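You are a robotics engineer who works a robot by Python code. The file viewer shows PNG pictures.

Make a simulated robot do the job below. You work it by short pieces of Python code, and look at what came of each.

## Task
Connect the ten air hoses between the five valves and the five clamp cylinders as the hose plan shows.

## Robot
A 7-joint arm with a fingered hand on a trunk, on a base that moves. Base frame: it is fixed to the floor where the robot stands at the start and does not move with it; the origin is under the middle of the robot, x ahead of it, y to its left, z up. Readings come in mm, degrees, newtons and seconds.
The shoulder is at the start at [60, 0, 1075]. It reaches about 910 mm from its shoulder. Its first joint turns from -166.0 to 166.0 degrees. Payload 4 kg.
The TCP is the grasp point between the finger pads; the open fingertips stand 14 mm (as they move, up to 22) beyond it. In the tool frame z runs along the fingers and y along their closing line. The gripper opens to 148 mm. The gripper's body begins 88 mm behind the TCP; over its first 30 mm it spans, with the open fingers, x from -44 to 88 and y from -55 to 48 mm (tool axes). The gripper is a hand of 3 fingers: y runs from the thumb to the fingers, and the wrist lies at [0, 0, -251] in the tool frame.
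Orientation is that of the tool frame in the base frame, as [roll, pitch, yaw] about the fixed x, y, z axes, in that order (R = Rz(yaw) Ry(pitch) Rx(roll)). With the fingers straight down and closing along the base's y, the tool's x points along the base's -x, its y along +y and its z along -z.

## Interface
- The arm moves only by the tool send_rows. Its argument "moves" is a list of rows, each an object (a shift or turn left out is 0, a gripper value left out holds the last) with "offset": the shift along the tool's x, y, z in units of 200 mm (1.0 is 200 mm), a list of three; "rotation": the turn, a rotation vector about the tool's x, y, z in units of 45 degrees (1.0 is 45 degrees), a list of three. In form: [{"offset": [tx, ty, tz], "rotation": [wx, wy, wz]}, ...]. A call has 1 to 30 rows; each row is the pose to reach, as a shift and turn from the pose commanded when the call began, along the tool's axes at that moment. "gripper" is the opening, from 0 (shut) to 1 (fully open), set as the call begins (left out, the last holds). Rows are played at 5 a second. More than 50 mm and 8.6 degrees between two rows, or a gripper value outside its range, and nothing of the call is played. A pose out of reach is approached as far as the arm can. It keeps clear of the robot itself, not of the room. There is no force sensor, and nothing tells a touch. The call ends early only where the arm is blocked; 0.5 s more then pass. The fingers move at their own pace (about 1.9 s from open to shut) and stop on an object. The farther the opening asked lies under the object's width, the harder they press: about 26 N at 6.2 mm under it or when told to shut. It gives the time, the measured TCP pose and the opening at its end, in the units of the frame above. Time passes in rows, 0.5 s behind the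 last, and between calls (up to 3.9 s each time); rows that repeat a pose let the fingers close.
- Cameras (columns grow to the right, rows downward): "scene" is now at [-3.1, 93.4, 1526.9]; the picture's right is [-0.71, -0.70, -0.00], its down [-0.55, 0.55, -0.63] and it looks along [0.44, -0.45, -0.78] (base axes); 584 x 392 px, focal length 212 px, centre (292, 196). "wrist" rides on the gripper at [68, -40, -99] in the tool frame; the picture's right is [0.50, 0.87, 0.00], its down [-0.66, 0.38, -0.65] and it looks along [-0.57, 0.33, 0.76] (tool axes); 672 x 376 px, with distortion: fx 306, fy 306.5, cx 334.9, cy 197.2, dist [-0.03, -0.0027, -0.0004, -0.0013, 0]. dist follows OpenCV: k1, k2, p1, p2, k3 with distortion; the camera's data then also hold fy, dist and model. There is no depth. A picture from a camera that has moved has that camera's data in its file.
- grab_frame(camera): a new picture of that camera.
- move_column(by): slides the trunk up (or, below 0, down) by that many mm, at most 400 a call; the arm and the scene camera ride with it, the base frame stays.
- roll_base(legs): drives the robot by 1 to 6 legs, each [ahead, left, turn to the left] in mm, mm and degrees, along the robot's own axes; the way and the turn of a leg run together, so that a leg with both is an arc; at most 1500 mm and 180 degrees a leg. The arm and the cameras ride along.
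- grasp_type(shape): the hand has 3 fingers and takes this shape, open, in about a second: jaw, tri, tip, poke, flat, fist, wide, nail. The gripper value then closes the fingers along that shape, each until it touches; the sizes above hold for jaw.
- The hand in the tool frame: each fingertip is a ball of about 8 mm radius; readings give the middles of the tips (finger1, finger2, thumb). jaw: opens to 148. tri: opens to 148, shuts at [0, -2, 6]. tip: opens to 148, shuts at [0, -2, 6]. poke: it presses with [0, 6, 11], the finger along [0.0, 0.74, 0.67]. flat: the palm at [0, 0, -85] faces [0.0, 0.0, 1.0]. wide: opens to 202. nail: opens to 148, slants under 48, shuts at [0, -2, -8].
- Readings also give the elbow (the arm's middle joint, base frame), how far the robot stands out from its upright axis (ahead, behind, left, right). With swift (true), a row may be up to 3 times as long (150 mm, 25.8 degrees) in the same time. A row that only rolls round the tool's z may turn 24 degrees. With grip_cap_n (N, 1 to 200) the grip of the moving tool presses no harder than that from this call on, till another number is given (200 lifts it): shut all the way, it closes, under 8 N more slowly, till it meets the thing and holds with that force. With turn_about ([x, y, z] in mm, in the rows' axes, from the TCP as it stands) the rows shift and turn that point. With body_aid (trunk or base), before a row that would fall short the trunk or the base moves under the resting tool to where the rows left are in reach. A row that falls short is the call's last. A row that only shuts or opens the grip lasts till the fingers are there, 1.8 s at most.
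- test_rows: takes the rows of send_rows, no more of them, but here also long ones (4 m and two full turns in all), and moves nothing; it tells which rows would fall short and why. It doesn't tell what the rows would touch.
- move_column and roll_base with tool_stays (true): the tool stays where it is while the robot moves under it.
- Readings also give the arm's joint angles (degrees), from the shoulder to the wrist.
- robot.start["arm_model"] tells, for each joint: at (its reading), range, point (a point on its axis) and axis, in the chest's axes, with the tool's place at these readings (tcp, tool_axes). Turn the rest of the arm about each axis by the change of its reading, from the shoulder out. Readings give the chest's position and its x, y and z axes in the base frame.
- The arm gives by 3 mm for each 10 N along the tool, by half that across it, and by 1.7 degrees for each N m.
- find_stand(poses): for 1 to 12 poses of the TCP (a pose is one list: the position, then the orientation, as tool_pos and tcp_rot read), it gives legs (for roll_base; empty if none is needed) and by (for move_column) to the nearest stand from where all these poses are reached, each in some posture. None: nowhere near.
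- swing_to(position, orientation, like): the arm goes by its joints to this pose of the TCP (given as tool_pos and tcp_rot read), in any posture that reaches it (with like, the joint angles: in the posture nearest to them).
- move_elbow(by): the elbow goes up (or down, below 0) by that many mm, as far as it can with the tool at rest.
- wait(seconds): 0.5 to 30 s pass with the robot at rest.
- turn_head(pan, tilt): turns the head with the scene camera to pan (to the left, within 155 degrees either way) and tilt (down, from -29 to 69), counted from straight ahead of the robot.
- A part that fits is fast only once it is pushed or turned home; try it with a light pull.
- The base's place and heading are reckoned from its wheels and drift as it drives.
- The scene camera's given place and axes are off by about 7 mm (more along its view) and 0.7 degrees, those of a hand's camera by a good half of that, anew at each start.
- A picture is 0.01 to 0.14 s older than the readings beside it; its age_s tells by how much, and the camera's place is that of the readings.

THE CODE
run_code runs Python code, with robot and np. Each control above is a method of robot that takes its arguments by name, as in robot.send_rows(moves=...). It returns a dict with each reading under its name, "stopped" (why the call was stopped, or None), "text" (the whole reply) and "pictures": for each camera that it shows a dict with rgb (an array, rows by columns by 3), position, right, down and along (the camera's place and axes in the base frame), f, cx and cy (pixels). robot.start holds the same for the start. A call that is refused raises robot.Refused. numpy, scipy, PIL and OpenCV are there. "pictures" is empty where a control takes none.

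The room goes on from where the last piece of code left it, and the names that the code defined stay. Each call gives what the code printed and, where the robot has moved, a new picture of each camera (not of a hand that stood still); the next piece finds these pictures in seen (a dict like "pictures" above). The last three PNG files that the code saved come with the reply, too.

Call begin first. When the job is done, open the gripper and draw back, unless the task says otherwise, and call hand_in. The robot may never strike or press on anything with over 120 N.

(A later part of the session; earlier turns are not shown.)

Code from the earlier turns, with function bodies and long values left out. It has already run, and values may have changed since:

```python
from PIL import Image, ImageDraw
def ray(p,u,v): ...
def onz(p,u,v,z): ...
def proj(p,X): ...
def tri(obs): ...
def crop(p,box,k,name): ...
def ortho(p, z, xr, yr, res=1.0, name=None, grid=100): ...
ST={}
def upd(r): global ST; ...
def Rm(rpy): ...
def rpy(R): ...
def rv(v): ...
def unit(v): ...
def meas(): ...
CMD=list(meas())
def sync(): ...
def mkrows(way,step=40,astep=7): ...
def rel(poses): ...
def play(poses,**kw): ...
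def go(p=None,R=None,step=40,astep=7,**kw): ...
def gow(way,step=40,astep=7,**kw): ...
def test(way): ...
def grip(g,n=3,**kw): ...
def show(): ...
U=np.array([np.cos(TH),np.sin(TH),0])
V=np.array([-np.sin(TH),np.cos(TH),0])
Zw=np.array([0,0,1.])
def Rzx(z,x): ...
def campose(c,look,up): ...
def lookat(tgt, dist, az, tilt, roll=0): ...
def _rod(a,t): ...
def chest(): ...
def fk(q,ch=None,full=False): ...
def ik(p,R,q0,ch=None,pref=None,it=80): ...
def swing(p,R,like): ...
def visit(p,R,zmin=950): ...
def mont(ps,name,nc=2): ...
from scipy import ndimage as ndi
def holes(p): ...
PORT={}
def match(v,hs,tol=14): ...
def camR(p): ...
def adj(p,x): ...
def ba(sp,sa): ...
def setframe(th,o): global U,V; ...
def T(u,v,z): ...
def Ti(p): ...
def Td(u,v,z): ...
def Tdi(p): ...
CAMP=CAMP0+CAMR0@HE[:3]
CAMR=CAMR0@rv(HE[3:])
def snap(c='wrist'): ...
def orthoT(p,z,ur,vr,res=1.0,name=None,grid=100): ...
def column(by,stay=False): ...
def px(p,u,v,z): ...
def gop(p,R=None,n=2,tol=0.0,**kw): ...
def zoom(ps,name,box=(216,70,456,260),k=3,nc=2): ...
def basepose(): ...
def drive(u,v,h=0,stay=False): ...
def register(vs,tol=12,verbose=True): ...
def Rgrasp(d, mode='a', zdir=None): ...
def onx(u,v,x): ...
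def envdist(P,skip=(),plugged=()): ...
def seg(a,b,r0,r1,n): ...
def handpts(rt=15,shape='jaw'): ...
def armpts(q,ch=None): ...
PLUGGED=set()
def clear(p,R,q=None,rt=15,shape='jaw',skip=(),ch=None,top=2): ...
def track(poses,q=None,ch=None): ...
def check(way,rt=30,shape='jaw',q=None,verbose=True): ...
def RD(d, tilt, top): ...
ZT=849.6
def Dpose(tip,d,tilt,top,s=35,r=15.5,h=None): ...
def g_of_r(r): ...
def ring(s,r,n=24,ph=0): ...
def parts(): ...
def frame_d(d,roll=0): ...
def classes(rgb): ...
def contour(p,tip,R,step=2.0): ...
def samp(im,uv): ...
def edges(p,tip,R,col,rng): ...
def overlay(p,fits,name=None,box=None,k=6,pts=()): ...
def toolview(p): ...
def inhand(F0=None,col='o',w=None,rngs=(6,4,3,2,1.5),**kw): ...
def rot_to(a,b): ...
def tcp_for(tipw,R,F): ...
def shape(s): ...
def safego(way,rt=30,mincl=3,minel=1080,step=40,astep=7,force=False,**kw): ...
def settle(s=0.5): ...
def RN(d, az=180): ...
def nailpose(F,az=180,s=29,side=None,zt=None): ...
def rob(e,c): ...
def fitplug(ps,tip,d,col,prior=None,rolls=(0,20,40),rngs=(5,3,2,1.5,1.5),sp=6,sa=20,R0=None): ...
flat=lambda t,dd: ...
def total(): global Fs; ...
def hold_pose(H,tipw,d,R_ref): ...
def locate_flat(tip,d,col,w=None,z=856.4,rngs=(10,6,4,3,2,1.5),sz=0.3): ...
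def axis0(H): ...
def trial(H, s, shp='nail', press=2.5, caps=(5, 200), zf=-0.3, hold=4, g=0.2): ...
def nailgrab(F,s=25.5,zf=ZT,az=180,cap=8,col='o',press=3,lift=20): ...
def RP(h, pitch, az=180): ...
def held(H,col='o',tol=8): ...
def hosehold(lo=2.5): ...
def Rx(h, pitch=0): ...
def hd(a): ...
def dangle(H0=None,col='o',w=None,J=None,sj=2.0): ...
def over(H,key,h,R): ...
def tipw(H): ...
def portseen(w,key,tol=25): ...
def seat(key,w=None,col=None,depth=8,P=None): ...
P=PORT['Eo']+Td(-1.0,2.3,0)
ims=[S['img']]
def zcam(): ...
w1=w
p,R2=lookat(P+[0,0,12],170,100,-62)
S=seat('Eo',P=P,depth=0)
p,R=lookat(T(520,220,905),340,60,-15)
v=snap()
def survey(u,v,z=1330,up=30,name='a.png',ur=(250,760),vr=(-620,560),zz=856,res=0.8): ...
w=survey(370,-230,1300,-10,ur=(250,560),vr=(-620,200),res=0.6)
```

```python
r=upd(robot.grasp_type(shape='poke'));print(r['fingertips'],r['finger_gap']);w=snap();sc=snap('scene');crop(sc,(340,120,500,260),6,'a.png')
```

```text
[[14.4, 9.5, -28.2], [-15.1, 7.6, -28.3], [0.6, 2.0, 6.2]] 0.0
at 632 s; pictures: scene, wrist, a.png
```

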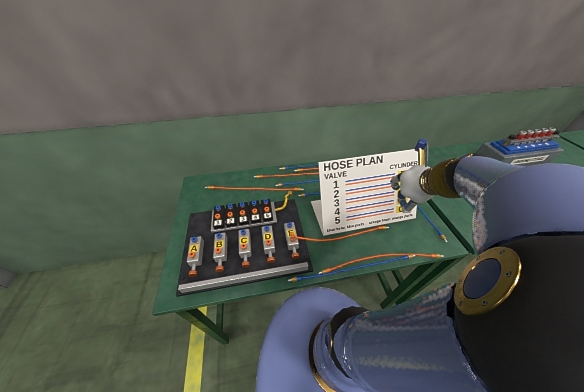

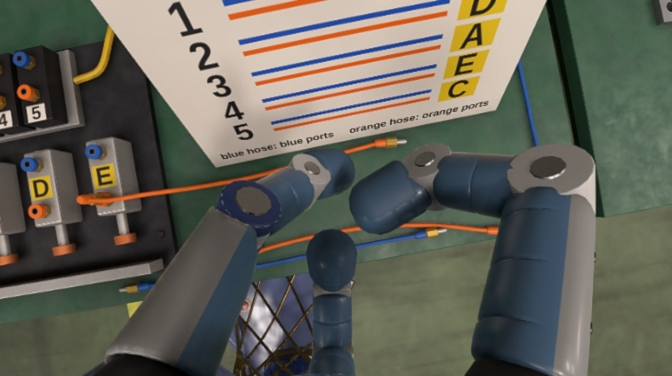

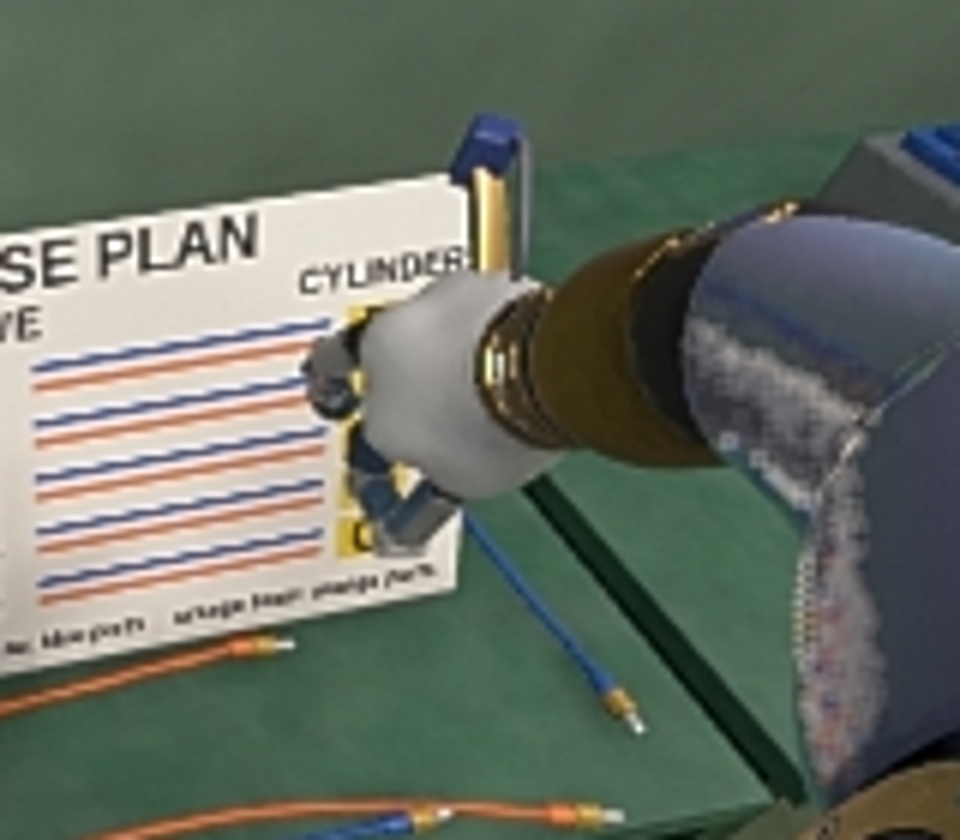

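```python
_hp=handpts
def handpts(rt=15,shape='jaw'):
    if shape!='poke': return _hp(rt,shape)
    S=[]
    for az,ch in ((-90,[(-2,6,8),(14,-10,9.5),(38,-36,11.5),(40,-95,12)]),(30,[(17,-28,8),(39,-25,9.5),(66,-46,11.5),(40,-95,12)]),(150,[(17,-28,8),(39,-25,9.5),(66,-46,11.5),(40,-95,12)])):
        e=np.array([np.cos(np.radians(az)),np.sin(np.radians(az)),0])
        for a,b in zip(ch[:-1],ch[1:]): S.append(seg(e*a[0]+[0,0,a[1]],e*b[0]+[0,0,b[1]],a[2],b[2],4))
    S.append(_hp()[-6:]);return np.vstack(S)
def safego(way,rt=30,mincl=3,minel=1080,step=40,astep=7,force=False,**kw):
    e=check(way,rt,'poke' if ST['shape']=='poke' else 'nail' if ST['shape']=='nail' and rt<33 else 'jaw')
    if not force and (e[0]>2 or e[2]<mincl or e[3]<minel): raise RuntimeError('unsafe path')
    ok=gow(way,step,astep,**kw)
    if not ok: raise RuntimeError('move failed')
def poke(pt,R): return (T(*pt)-R@np.array([0,2,6.]),R)
R=Rzx(Td(0.45,0,-0.89),U)
safego([poke((420,-205,1000),R),poke((435,-205,905),R)]);w1=snap()
safego([poke((435,-205,862),R)],mincl=0,step=10);w2=snap()
safego([poke((372,-190,860),R)],mincl=0,step=8);w3=snap()
safego([poke((380,-190,960),R)],mincl=0);w4=snap()
mont([w1,w2,w3,w4],'a.png')
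```

```text
err 0.0 margins [146.  73. 107.  16.  69.  83. 122.] qend [ 18.  32. -24. 129.  95.  28. -36.] clear (25.2, 'sign', 0) at 12 / 13 minelbow 1416
err 0.0 margins [145.  78. 123.  18.  56.  84. 124.] qend [ 19.  40. -23. 129. 108.  31. -48.] clear (3.7, 'signbase', 0) at 1 / 2 minelbow 1386
err 0.0 margins [145.  79. 119.   7.  49.  78. 110.] qend [ 19.  38. -28. 140. 115.  37. -62.] clear (2.0, 'table', 0) at 2 / 3 minelbow 1389
err 0.0 margins [145.  85. 117.   7.  54.  81. 115.] qend [ 16.  17. -30. 139.  80.  27. -27.] clear (22.0, 'table', 0) at 0 / 5 minelbow 1411
at 641 s; pictures: scene, wrist, a.png
```

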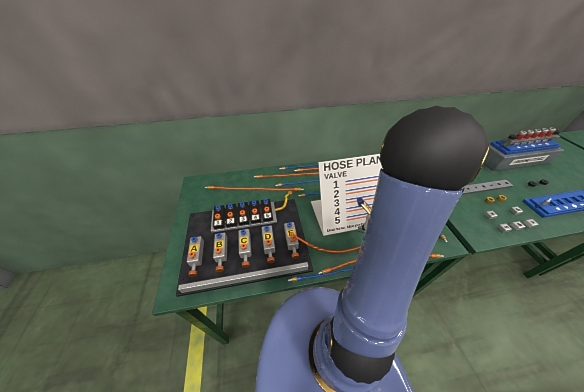

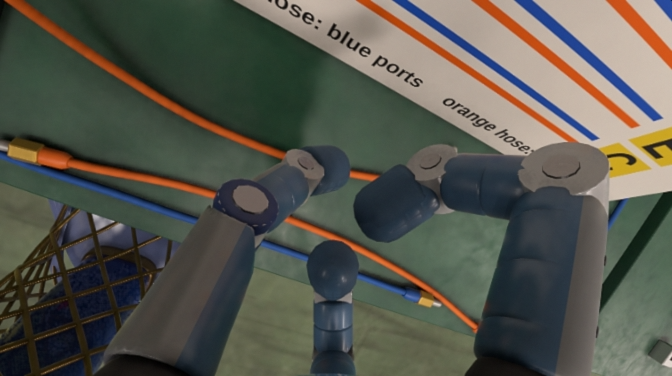

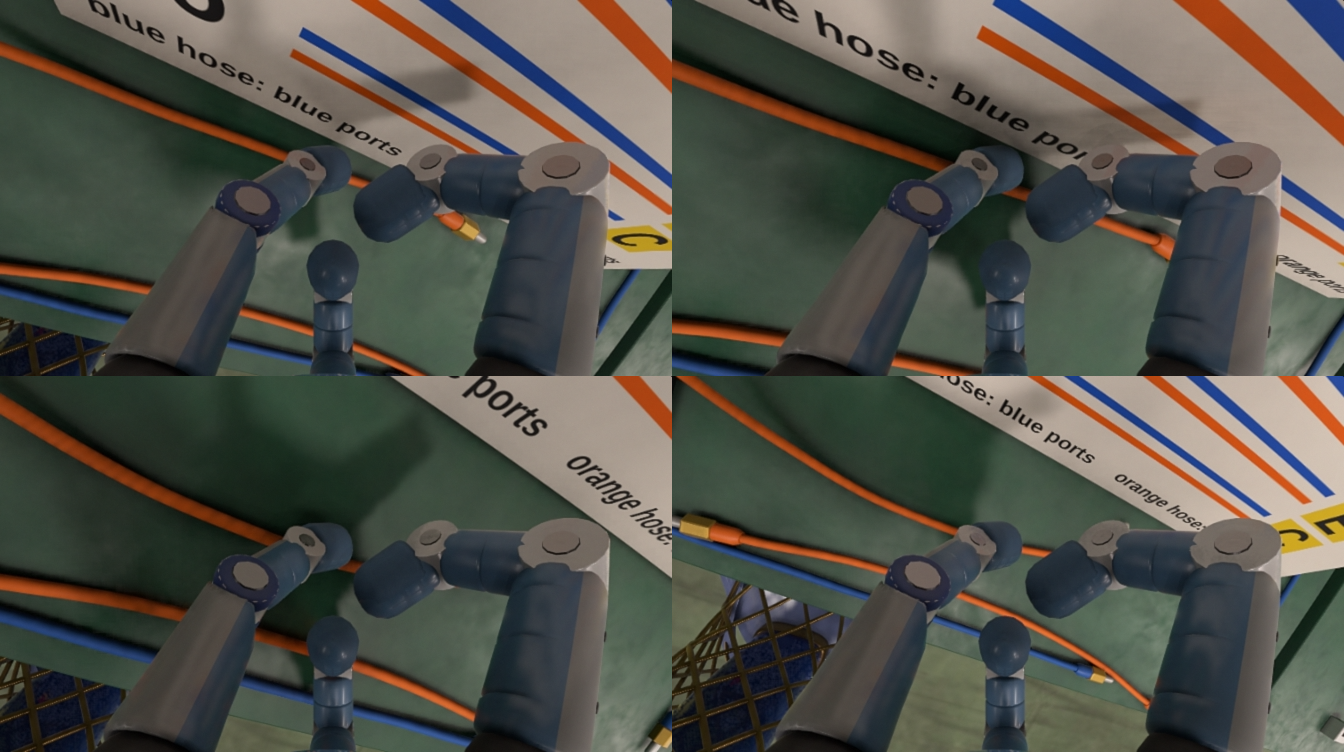

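```python
safego([(T(370,-220,1120),Rx(hd(0)))]);upd(robot.grasp_type(shape='jaw'))
w=survey(370,-280,1250,-10,ur=(250,500),vr=(-560,0),res=0.5)
```

```text
err 0.0 margins [153.  94.  98.  12. 105.  49. 129.] qend [ -6.  13. -49. 106.  11.  66.  43.] clear (111.8, 'sign', 0) at 0 / 7 minelbow 1467
err 0.0 margins [157.  85.  91.  19. 106.  51. 128.] qend [  3.   1. -56. 128.  58.  36.  28.] clear (124.6, 'sign', 0) at 0 / 12 minelbow 1472
at 646 s; pictures: scene, wrist, a.png
```

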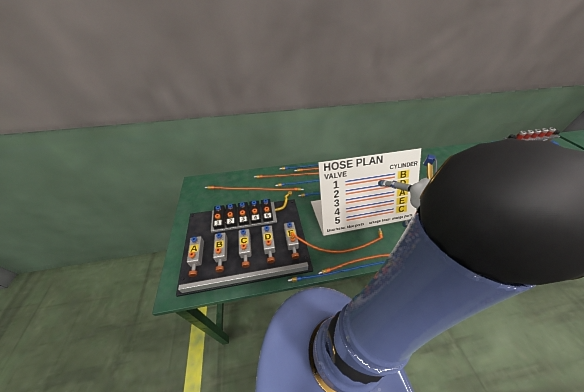

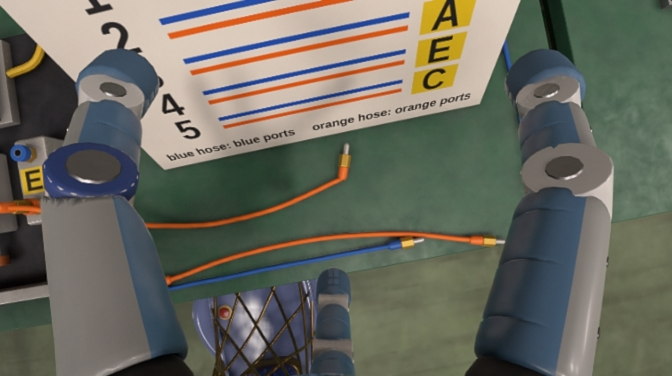

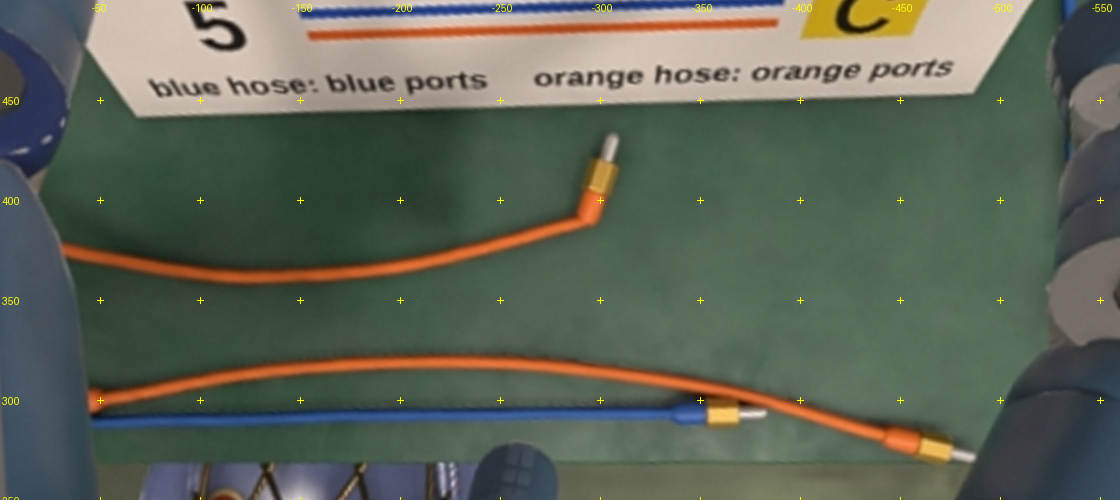

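```python
def hosedir(w,J,t0,col,rad=20,span=50,z=None):
    m=classes(w['rgb'])[col].astype(np.float32);a0=np.degrees(np.arctan2(-t0@V,-t0@U))
    A=np.arange(-span,span+.1,1.0);Jz=J.copy();Jz[2]=J[2]-1 if z is None else z
    pts=np.array([Jz+rad*hd(a0+a) for a in A]);val=samp(m,proj(w,pts)[None])[0]
    L,n=ndi.label(val>0.5)
    if n==0: print('hose not seen');return t0
    cs=[(abs(A[L==i].mean()),A[L==i].mean(),(L==i).sum()) for i in range(1,n+1) if (L==i).sum()>5]
    if not cs: print('hose not seen');return t0
    c=min(cs);print('hose dir change %.1f width %d'%(c[1],c[2]));return -hd(a0+c[1])
def hosepose(J,t,s=16.5,zf=ZT):
    R=Rx(t);c=J-s*unit(t*[1,1,0])+R[:,1]*3.5;c[2]=zf;return c,R
def lookhose(tip,d,t,col,z=856.3,rngs=(10,6,4,3,2,1.5),h=30):
    J=tip-46*unit(d);c,R=hosepose(J,t)
    safego([(c+[0,0,h],R)],20,step=25,gripper=0.16);settle()
    F=locate_flat(tip,d,col,z=z,rngs=rngs,sz=1.0);J=F['tip']-46*F['d'];t=hosedir(F['w'],J,t,col)
    F['img']=overlay(F['w'],[F],box=(240,0,480,220),k=3,pts=[J,J-20*t]);print('J',Ti(J),'t',Tdi(t*100));return F,J,t
def hosegrab(J,t,col,s=16.5,zf=ZT,cap=7,lift=70):
    c,R=hosepose(J,t,s,zf)
    go(c+[0,0,16],R,step=20,gripper=0.16);go(c+[0,0,-2],R,step=7);w0=snap()
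    grip(0.0,n=7,grip_cap_n=cap);w1=snap();print('closed',ST['finger_gap'],ST['fingertips'])
    go(c+[0,0,25],R,step=7);go(c+[0,0,lift],R,step=10);settle(1);hosehold(0.5)
    H=dangle(None,col,J=np.array([s,-4,-5.]));zoom([w0,w1,H['w']],'a.png',(260,30,440,240),3,3);return H
t=unit(Td(0.27,-0.96,0));tip=T(434,-307,856.3);d=unit(Td(0.96,-0.28,0))
safego([(T(360,-270,1060),Rx(t))],82);shape('nail');grip(0.16)
F,J,t=lookhose(tip,d,t,'o');Image.fromarray(F['img']).save('a.png');show()
```

```text
err 0.0 margins [159.  85.  90.  20. 113.  54.  73.] qend [ -2.  27. -57. 107.  26.  61.  99.] clear (94.1, 'sign', 24) at 10 / 11 minelbow 1440
err 0.0 margins [154.  70.  90.  37. 118.  57.  75.] qend [ 10.  48. -41. 108.  46.  42.  86.] clear (25.5, 'sign', 31) at 7 / 8 minelbow 1354
plug [ 431.  -308.2  859.1] [ 95.  -31.2   3. ] score 126.3 152
hose dir change -6.5 width 20
J [ 387.3 -293.9  857.7] t [ 16.  -98.7   0. ]
pos [269.9, -388.5, 877.5] rot [-179.9, 0.2, -93.7] q [11.0, 47.4, -40.1, 108.8, 46.0, 41.5, 85.8] elb [272.9, -155.2, 1356.4] gap 22.8 chest [-0.5, 20.5, 1147.7] t 654.4
at 654 s; pictures: scene, wrist, a.png
```

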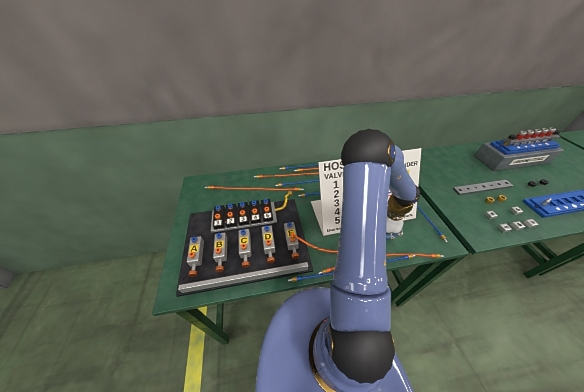

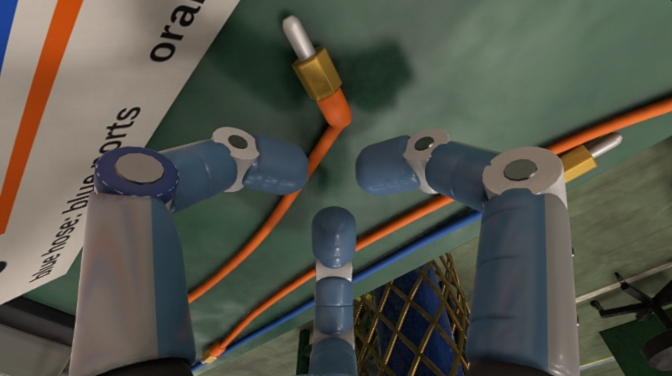

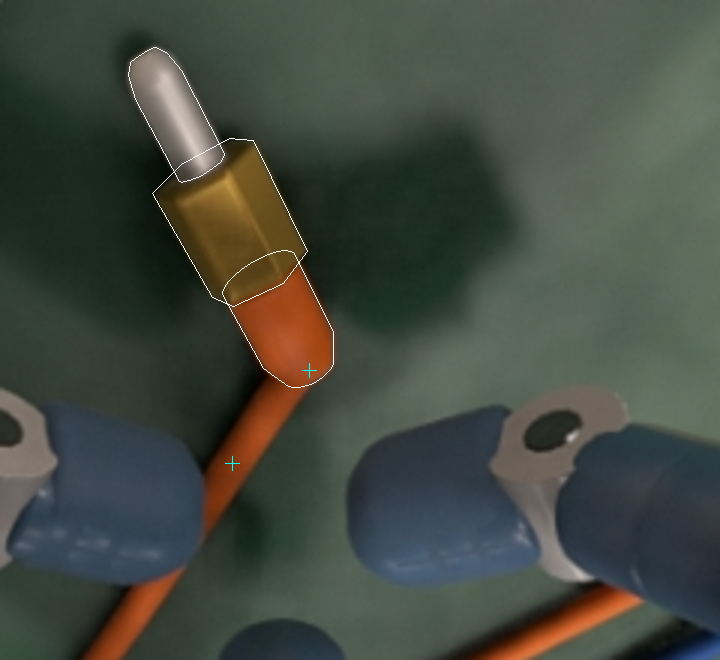

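```python
t=unit(t+unit(Td(0.27,-0.96,0)));H=hosegrab(J,t,'o')
```

```text
closed 8.2 [[9.1, 6.3, -8.7], [-7.0, 4.3, -8.6], [0.5, -12.9, -8.7]]
gap 6.7 [[9.1, 6.3, -8.7], [-6.5, 4.7, -7.9], [0.0, -12.0, -7.8]]
dangle tip [16.1 -4.5 37.4] J [17.  -4.7 -8.6] d [ -1.9   0.4 100. ] world [  -0.7    2.1 -100. ] off vertical 1 score 74.8 88 gap 6.7
at 662 s; pictures: scene, wrist, a.png
```

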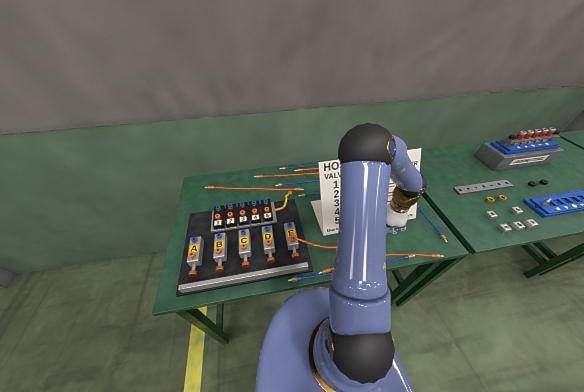

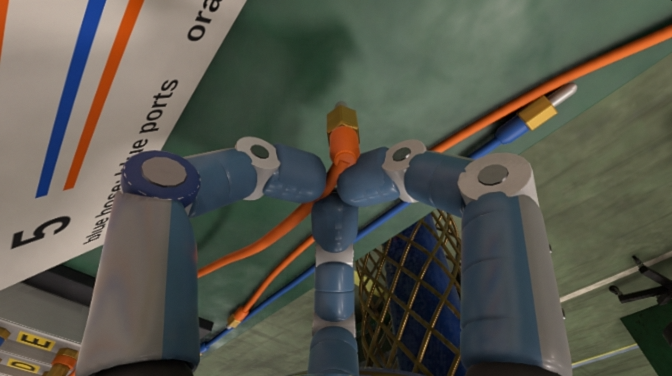

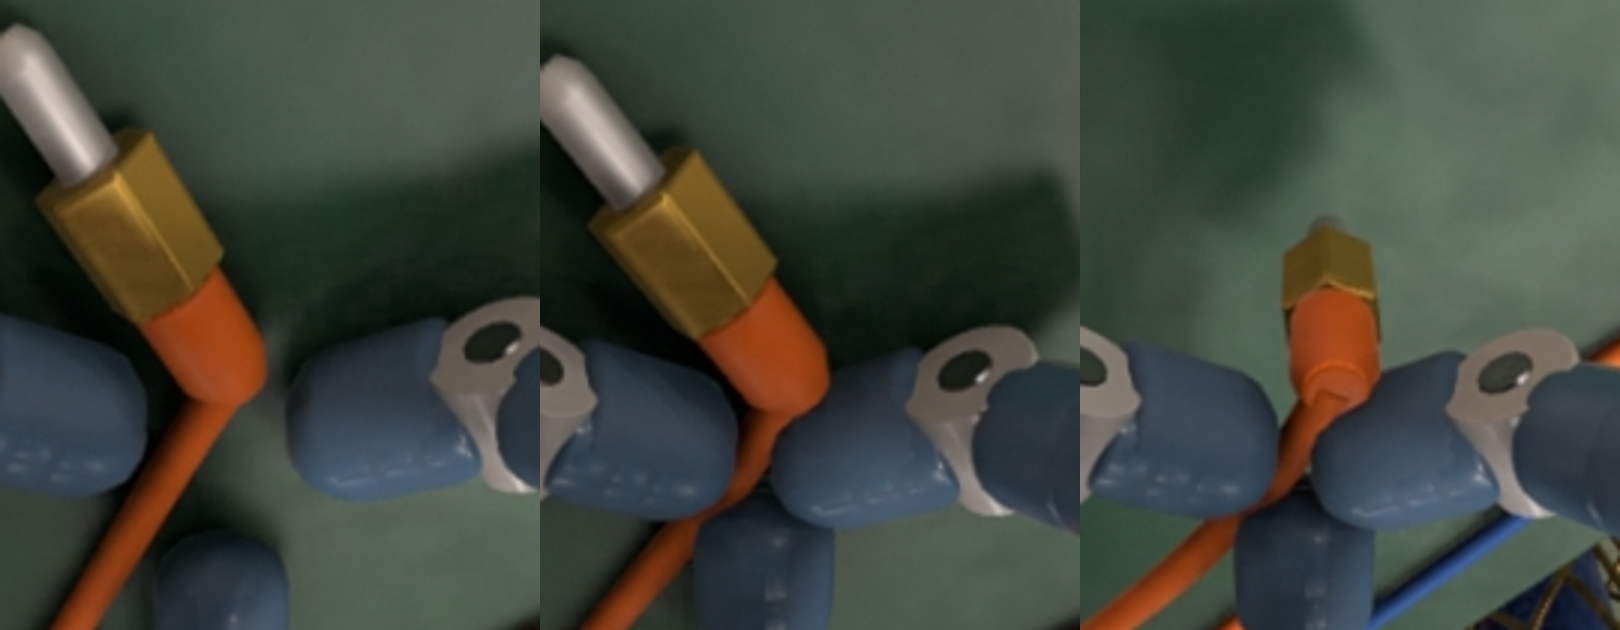

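```python
def jp(H,pt,a,pitch=0):
    R=Rx(hd(a),pitch);return (T(*pt)-R@H['J'],R)
way=[jp(H,(380,-240,980),-45),jp(H,(420,-130,1050),-10),jp(H,(490,10,1120),45)]
safego(way,12,step=14,astep=4);hosehold(0.5);s1=snap('scene')
way=[jp(H,(580,110,1120),90,10),jp(H,(577,195,1020),118,18)]
safego(way,12,step=14,astep=4);hosehold(0.5);settle(2);s2=snap('scene');show()
H=dangle(H);zoom([s1,s2],'a.png',(180,130,400,300),4)
```

```text
err 0.0 margins [144.  77. 102.  29. 124.  49.  83.] qend [-20.  17. -28. 100.   8.  66.  35.] clear (59.0, 'sign', 31) at 0 / 25 minelbow 1384
gap 6.4 [[9.1, 6.3, -8.7], [-6.5, 4.7, -7.9], [0.0, -12.0, -7.8]]
err 0.0 margins [131.  75. 120.  50. 154.  37. 140.] qend [-33.  43. -14.  76. -10.  61.  -0.] clear (73.9, 'sign', 19) at 4 / 16 minelbow 1372
gap 6.0 [[7.8, 6.0, -9.5], [-6.5, 4.7, -7.9], [0.0, -12.0, -7.8]]
pos [620.7, -23.6, 1014.4] rot [179.9, 18.2, 98.2] q [-33.0, 42.5, -13.2, 76.3, -10.6, 61.0, 0.7] elb [306.5, 52.2, 1374.6] gap 6.0 chest [-0.4, 20.6, 1147.9] t 677.1
dangle tip [30.8 -1.3 35.3] J [15.4 -3.7 -8. ] d [33.3  5.3 94.1] world [  3.8   4.6 -99.8] off vertical 3 score 85.7 112 gap 6.0
at 677 s; pictures: scene, wrist, a.png
```

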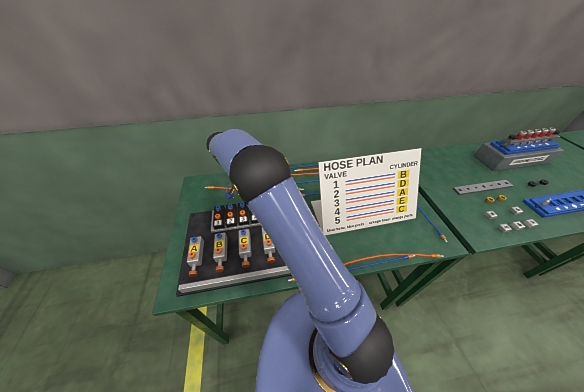

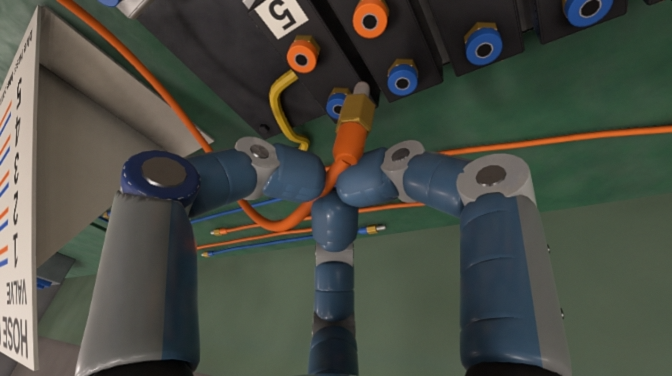

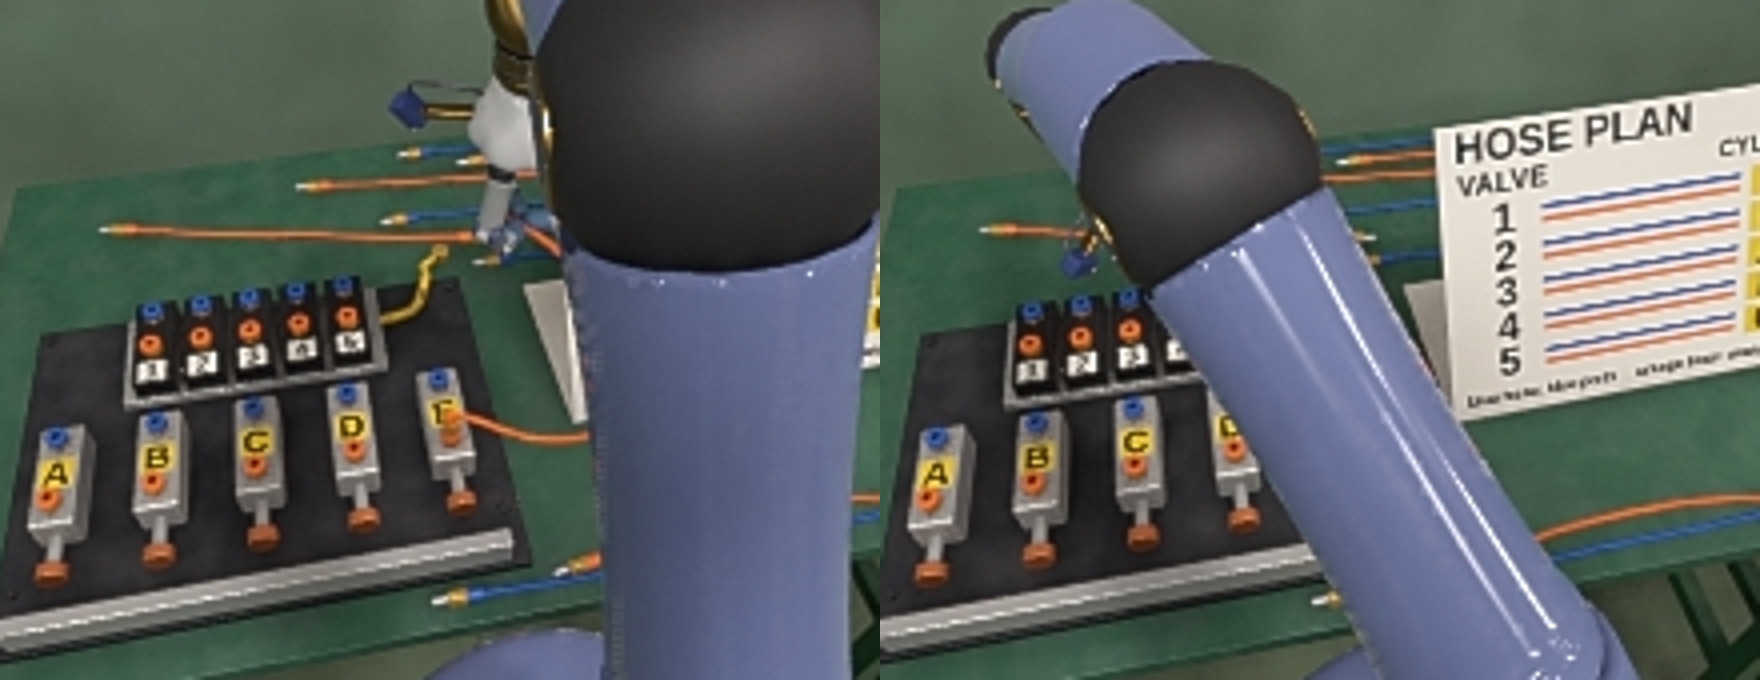

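```python
def align(key,H,col=None,hs=(14,6,4)):
    col=col or key[1];R=CMD[1];off=np.zeros(3)
    go(over(H,key,hs[0],R),R,step=8);settle(2)
    for i,h in enumerate(hs):
        H=dangle(H,col);P=portseen(H['w'],key,12)
        if P is None: raise RuntimeError('no port seen')
        t,dw=tipw(H);Jw=t-46*dw;e=P-t;ej=P-Jw
        print('  err tip',Tdi(e),'J',Tdi(ej)[:2])
        if H['score']<45 or np.linalg.norm(e[:2])>8: Image.fromarray(H['img']).save('a.png');raise RuntimeError('bad fit')
        em=(e+ej)/2 if np.linalg.norm((e-ej)[:2])<2.5 else e
        hn=hs[min(i+1,len(hs)-1)]
        go(CMD[0]+[em[0],em[1],e[2]+hn],step=4);settle(1)
    H['P']=P;return H
def lower(key,H,col=None,steps=(6,4,3,3,3),goal=6.0):
    col=col or key[1];P=H['P'];J0=H['J'].copy();ws=[]
    for dz in steps:
        go(CMD[0]-[0,0,dz],step=2);H=dangle(H,col,sj=4);t,dw=tipw(H);ws.append(H['w']);H['P']=P;H['depth']=P[2]-t[2]
        print('  tip-port',Tdi(t-P),'J rise %.1f'%(J0[2]-H['J'][2]))
        if np.degrees(np.arccos(-dw[2]))>10 or H['depth']>goal or J0[2]-H['J'][2]>9: break
    zoom(ws[-4:],'a.png',(300,30,410,190),4,4);return H
H=align('4o',H);H=lower('4o',H)
```

```text
dangle tip [30.  -5.9 33.5] J [ 16.8  -4.3 -10.6] d [28.5 -3.4 95.8] world [ -1.6  -4.  -99.9] off vertical 2 score 72.6 90 gap 5.9
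ports seen {'2b': [-1.1, -0.5], '3b': [-1.2, -0.6], '3o': [-1.2, -0.5], '5o': [-1.2, -1.0], 'Eb': [-1.7, -1.4]}
  err tip [  4.   -0.5 -14.8] J [ 3.2 -2.3]
dangle tip [31.6 -3.1 34.4] J [16.7 -4.3 -9.1] d [32.4  2.5 94.6] world [   1.8    2.4 -100. ] off vertical 2 score 69.8 89 gap 5.9
ports seen {'3b': [-0.3, -0.5], '5o': [0.1, -0.0]}
  err tip [-2.4 -1.1 -3.8] J [-1.5 -0.1]
dangle tip [30.  -3.3 36.2] J [15.9 -3.8 -7.6] d [30.7  1.3 95.2] world [   1.5    0.2 -100. ] off vertical 1 score 60.2 79 gap 5.9
ports seen {'3b': [-0.2, -0.1], '5o': [-0.2, 0.1]}
  err tip [-1.   0.9 -3.2] J [-0.4  1. ]
dangle tip [30.  -3.3 34.7] J [17.2 -4.5 -9.4] d [28.   2.6 96. ] world [  4.   -1.7 -99.9] off vertical 3 score 64.7 87 gap 5.9
  tip-port [0.9 1.3 0.2] J rise 1.8
dangle tip [29.7 -3.8 30.9] J [ 15.8  -5.7 -13. ] d [30.   4.2 95.3] world [  4.4   0.9 -99.9] off vertical 3 score 63.7 87 gap 5.5
  tip-port [ 0.1 -0.8  0.2] J rise 5.4
dangle tip [28.5 -3.3 30.1] J [ 13.8  -5.8 -13.4] d [32.1  5.4 94.6] world [  4.4   3.6 -99.8] off vertical 3 score 70.5 88 gap 5.4
  tip-port [ 0.1 -0.2 -1.4] J rise 5.8
dangle tip [27.5 -3.8 26.9] J [ 11.6  -6.5 -16.2] d [34.5  6.  93.7] world [  3.6   6.1 -99.7] off vertical 4 score 74.6 95 gap 5.3
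  tip-port [-1.1  1.7 -3. ] J rise 8.6
dangle tip [26.7 -3.9 25.4] J [ 10.   -6.5 -17.4] d [36.3  5.7 93. ] world [  2.5   7.7 -99.7] off vertical 5 score 81.0 102 gap 5.3
  tip-port [-0.2 -0.4 -1.4] J rise 9.8
at 697 s; pictures: scene, wrist, a.png
```

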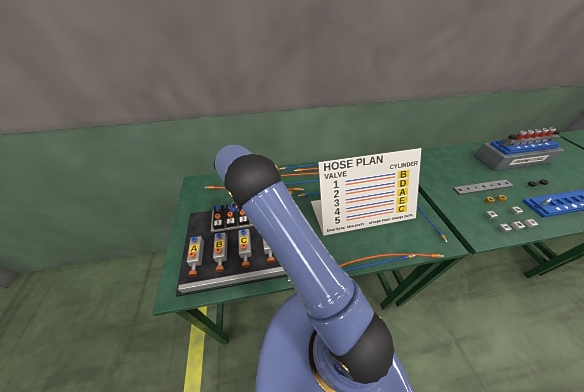

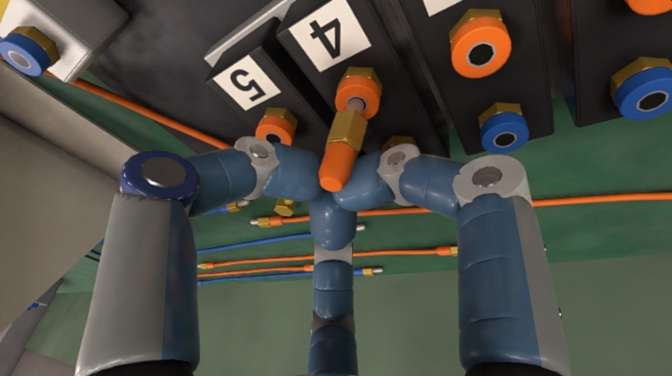

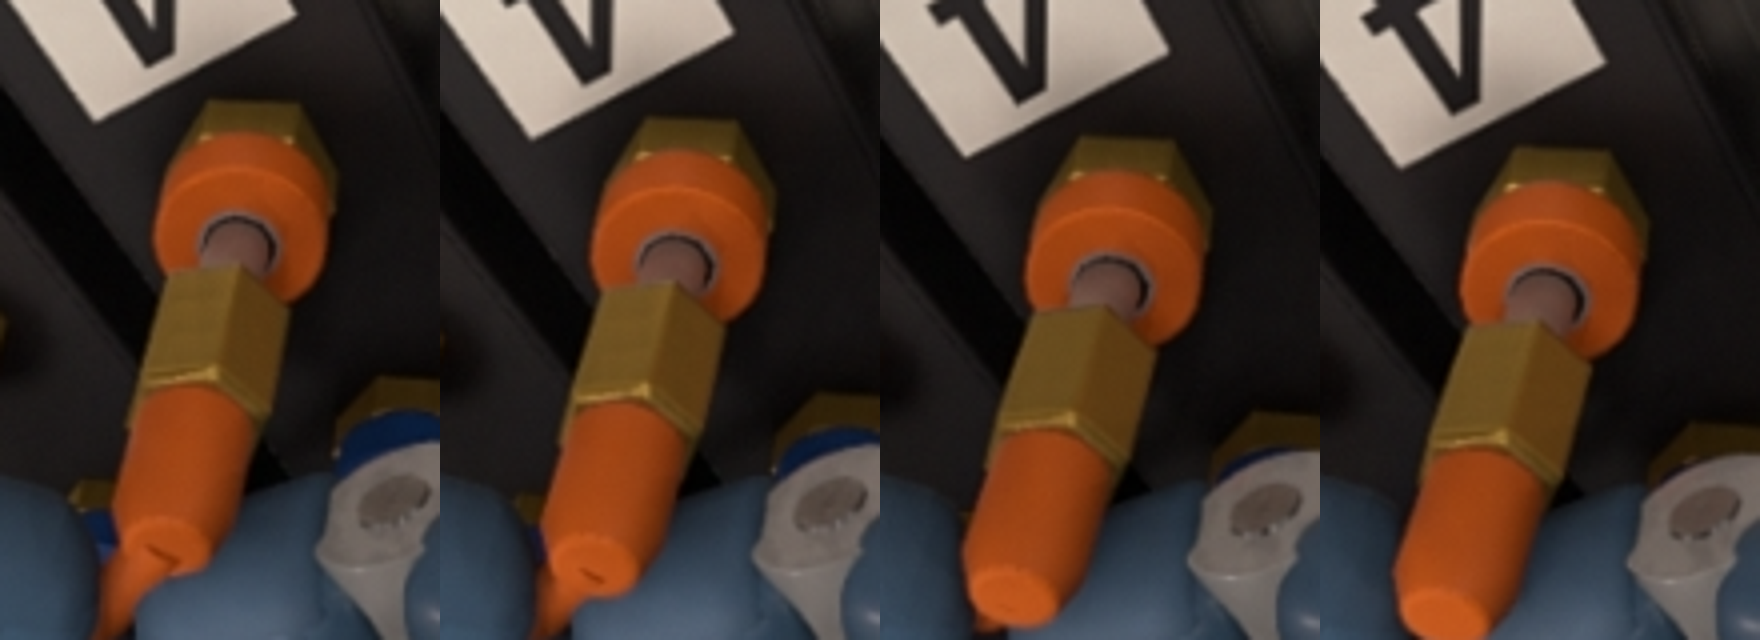

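```python
print(grip(0.0,n=3,grip_cap_n=20));ws=[];P=H['P']
for i in range(4):
    H=dangle(H,sj=4);t,dw=tipw(H);Jw=t-46*dw;print('  tip-port',Tdi(t-P),'J',Tdi(Jw-P),ST['fingertips']);ws.append(H['w'])
    if P[2]-t[2]>6 or H['J'][2]<-23: break
    e=-dw*46*[1,1,0]*-1
    go(CMD[0]+e*0.7-[0,0,2.5],step=2)
zoom(ws[-4:],'a.png',(300,50,410,210),4,4)
```

```text
(4.7, [[6.2, 5.3, -10.2], [-5.1, 3.5, -8.7], [0.4, -12.2, -7.3]])
dangle tip [26.7 -4.  24.8] J [ 10.1  -6.5 -18. ] d [36.1  5.4 93.1] world [  2.5   7.2 -99.7] off vertical 4 score 82.2 101 gap 4.7
  tip-port [-0.4 -0.1 -1. ] J [-1.6 -3.5 44.9] [[6.2, 5.3, -10.2], [-5.1, 3.5, -8.7], [0.4, -12.2, -7.3]]
dangle tip [25.1 -4.9 23.9] J [  8.9  -6.2 -19.2] d [35.2  2.8 93.6] world [  0.6   5.1 -99.9] off vertical 3 score 83.6 104 gap 3.9
  tip-port [-1.  -0.1 -2.2] J [-1.1 -2.5 43.7] [[6.2, 5.3, -10.2], [-5.0, 2.1, -10.8], [0.4, -12.2, -7.3]]
dangle tip [23.7 -6.3 24.4] J [  7.8  -5.9 -18.8] d [34.5 -1.  93.8] world [ -2.5   2.8 -99.9] off vertical 2 score 79.8 99 gap 2.8
  tip-port [-0.4 -0.4 -5.4] J [ 0.8 -1.7 40.5] [[6.2, 5.3, -10.2], [-4.8, 3.2, -8.9], [-0.2, -12.2, -6.3]]
dangle tip [21.8 -5.4 24.7] J [  8.   -5.8 -19.2] d [30.2  0.9 95.3] world [   1.4   -0.5 -100. ] off vertical 1 score 80.2 97 gap 2.3
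  tip-port [ 0.4  0.1 -7.7] J [-0.3  0.2 38.3] [[6.2, 5.3, -10.2], [-4.8, 3.2, -8.9], [-0.7, -10.6, -7.2]]
at 700 s; pictures: scene, wrist, a.png
```

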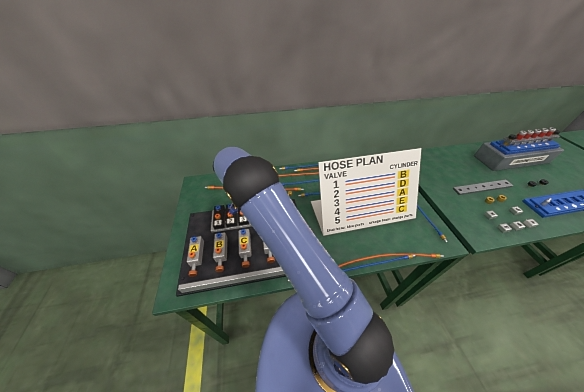

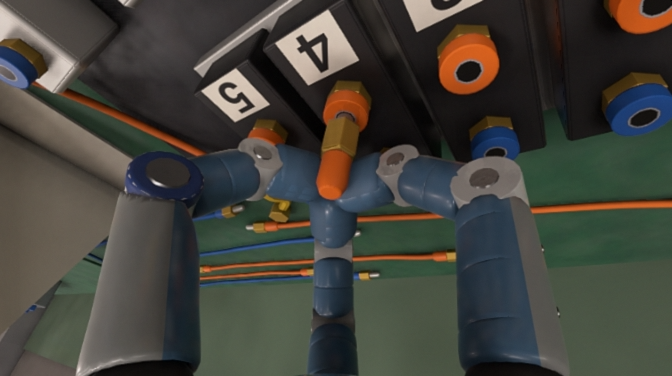

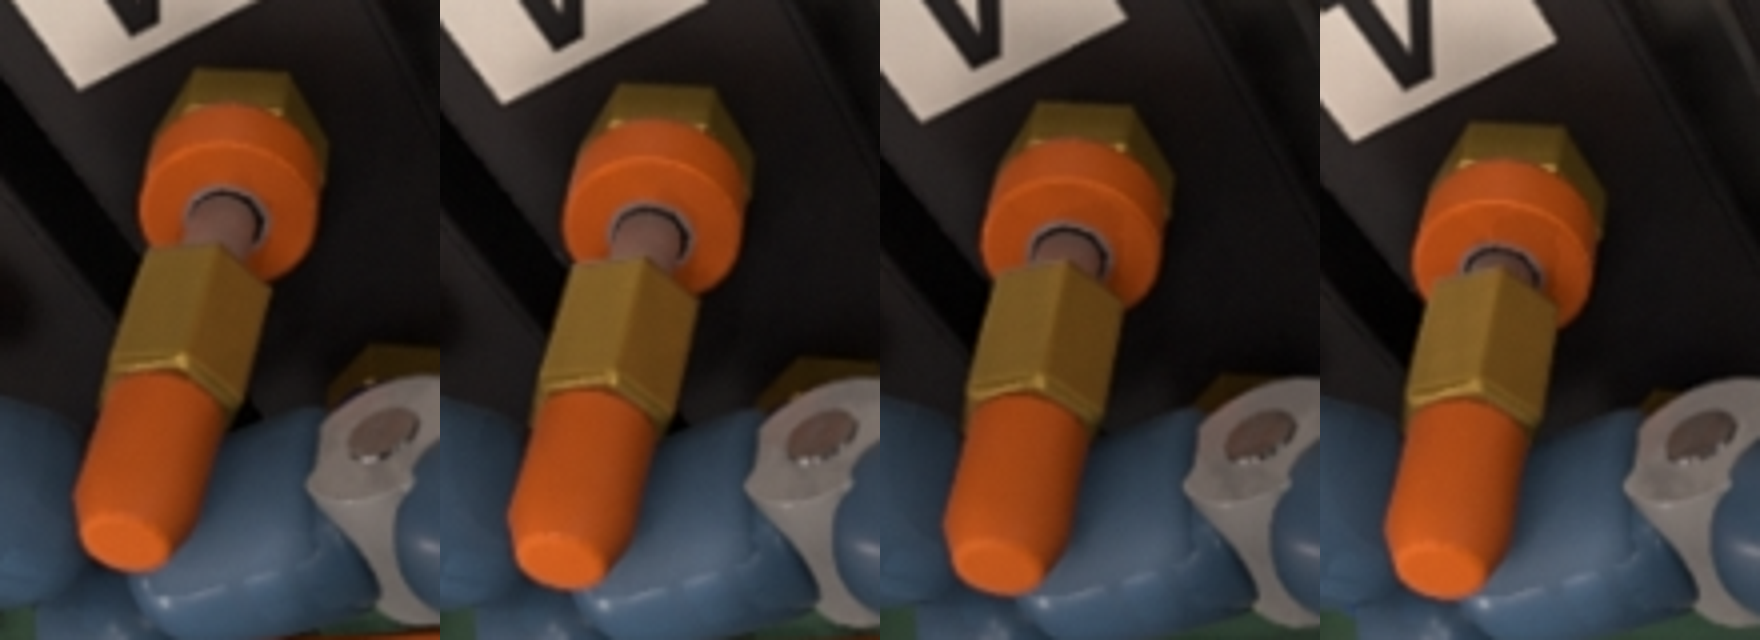

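```python
def release(key,H,up=55):
    go(CMD[0]+[0,0,4],step=4);grip(0.25,n=5)
    go(CMD[0]+[0,0,up],step=10);settle(0.5)
    return seat(key,P=H['P'])
S=release('4o',H);Image.fromarray(S['img']).save('b.png')
safego([(T(540,170,1130),CMD[1])],30);upd(robot.grasp_type(shape='jaw'))
w=survey(520,150,1270,60,ur=(330,760),vr=(-150,480),zz=925,res=0.6)
```

```text
Traceback (most recent call last):
  File "code87", line 6, in <module>
    S=release('4o',H);Image.fromarray(S['img']).save('b.png')
  File "code87", line 5, in release
    return seat(key,P=H['P'])
                      ~^^^^^
KeyError: 'P'
at 704 s; pictures: scene, wrist
```

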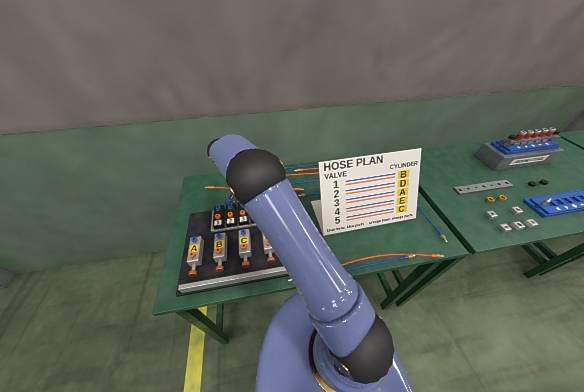

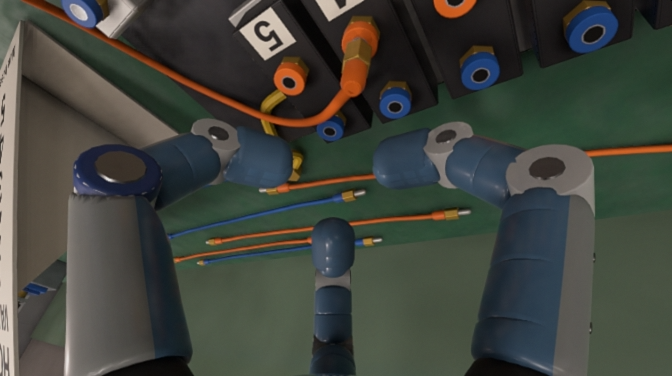

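```python
print(P, PORT['4o'], Ti(P))
print(meas())
```

```text
[612.3  -7.6 914.7] [612.5  -7.6 914.7] [576.8 195.  914.6]
(array([621.3, -19.6, 995.7]), array([[-0.1,  1. ,  0. ],
       [ 0.9,  0.1, -0.3],
       [-0.3,  0. , -0.9]]))
at 704 s; pictures: none, as the robot has not moved
```

```python
P4=P.copy()
go(P4+[0,0,130],CMD[1],step=15);settle();w=snap();s=snap('scene')
crop(w,(0,0,672,376),2,'a.png');crop(s,(100,40,500,330),3,'b.png');show()
```

```text
pos [612.5, -7.4, 1041.7] rot [179.9, 18.2, 98.2] q [-35.4, 39.8, -14.1, 76.1, -10.2, 64.3, 1.3] elb [294.2, 61.7, 1385.2] gap 36.8 chest [-0.4, 20.6, 1147.3] t 706.1
at 706 s; pictures: scene, wrist, a.png, b.png
```

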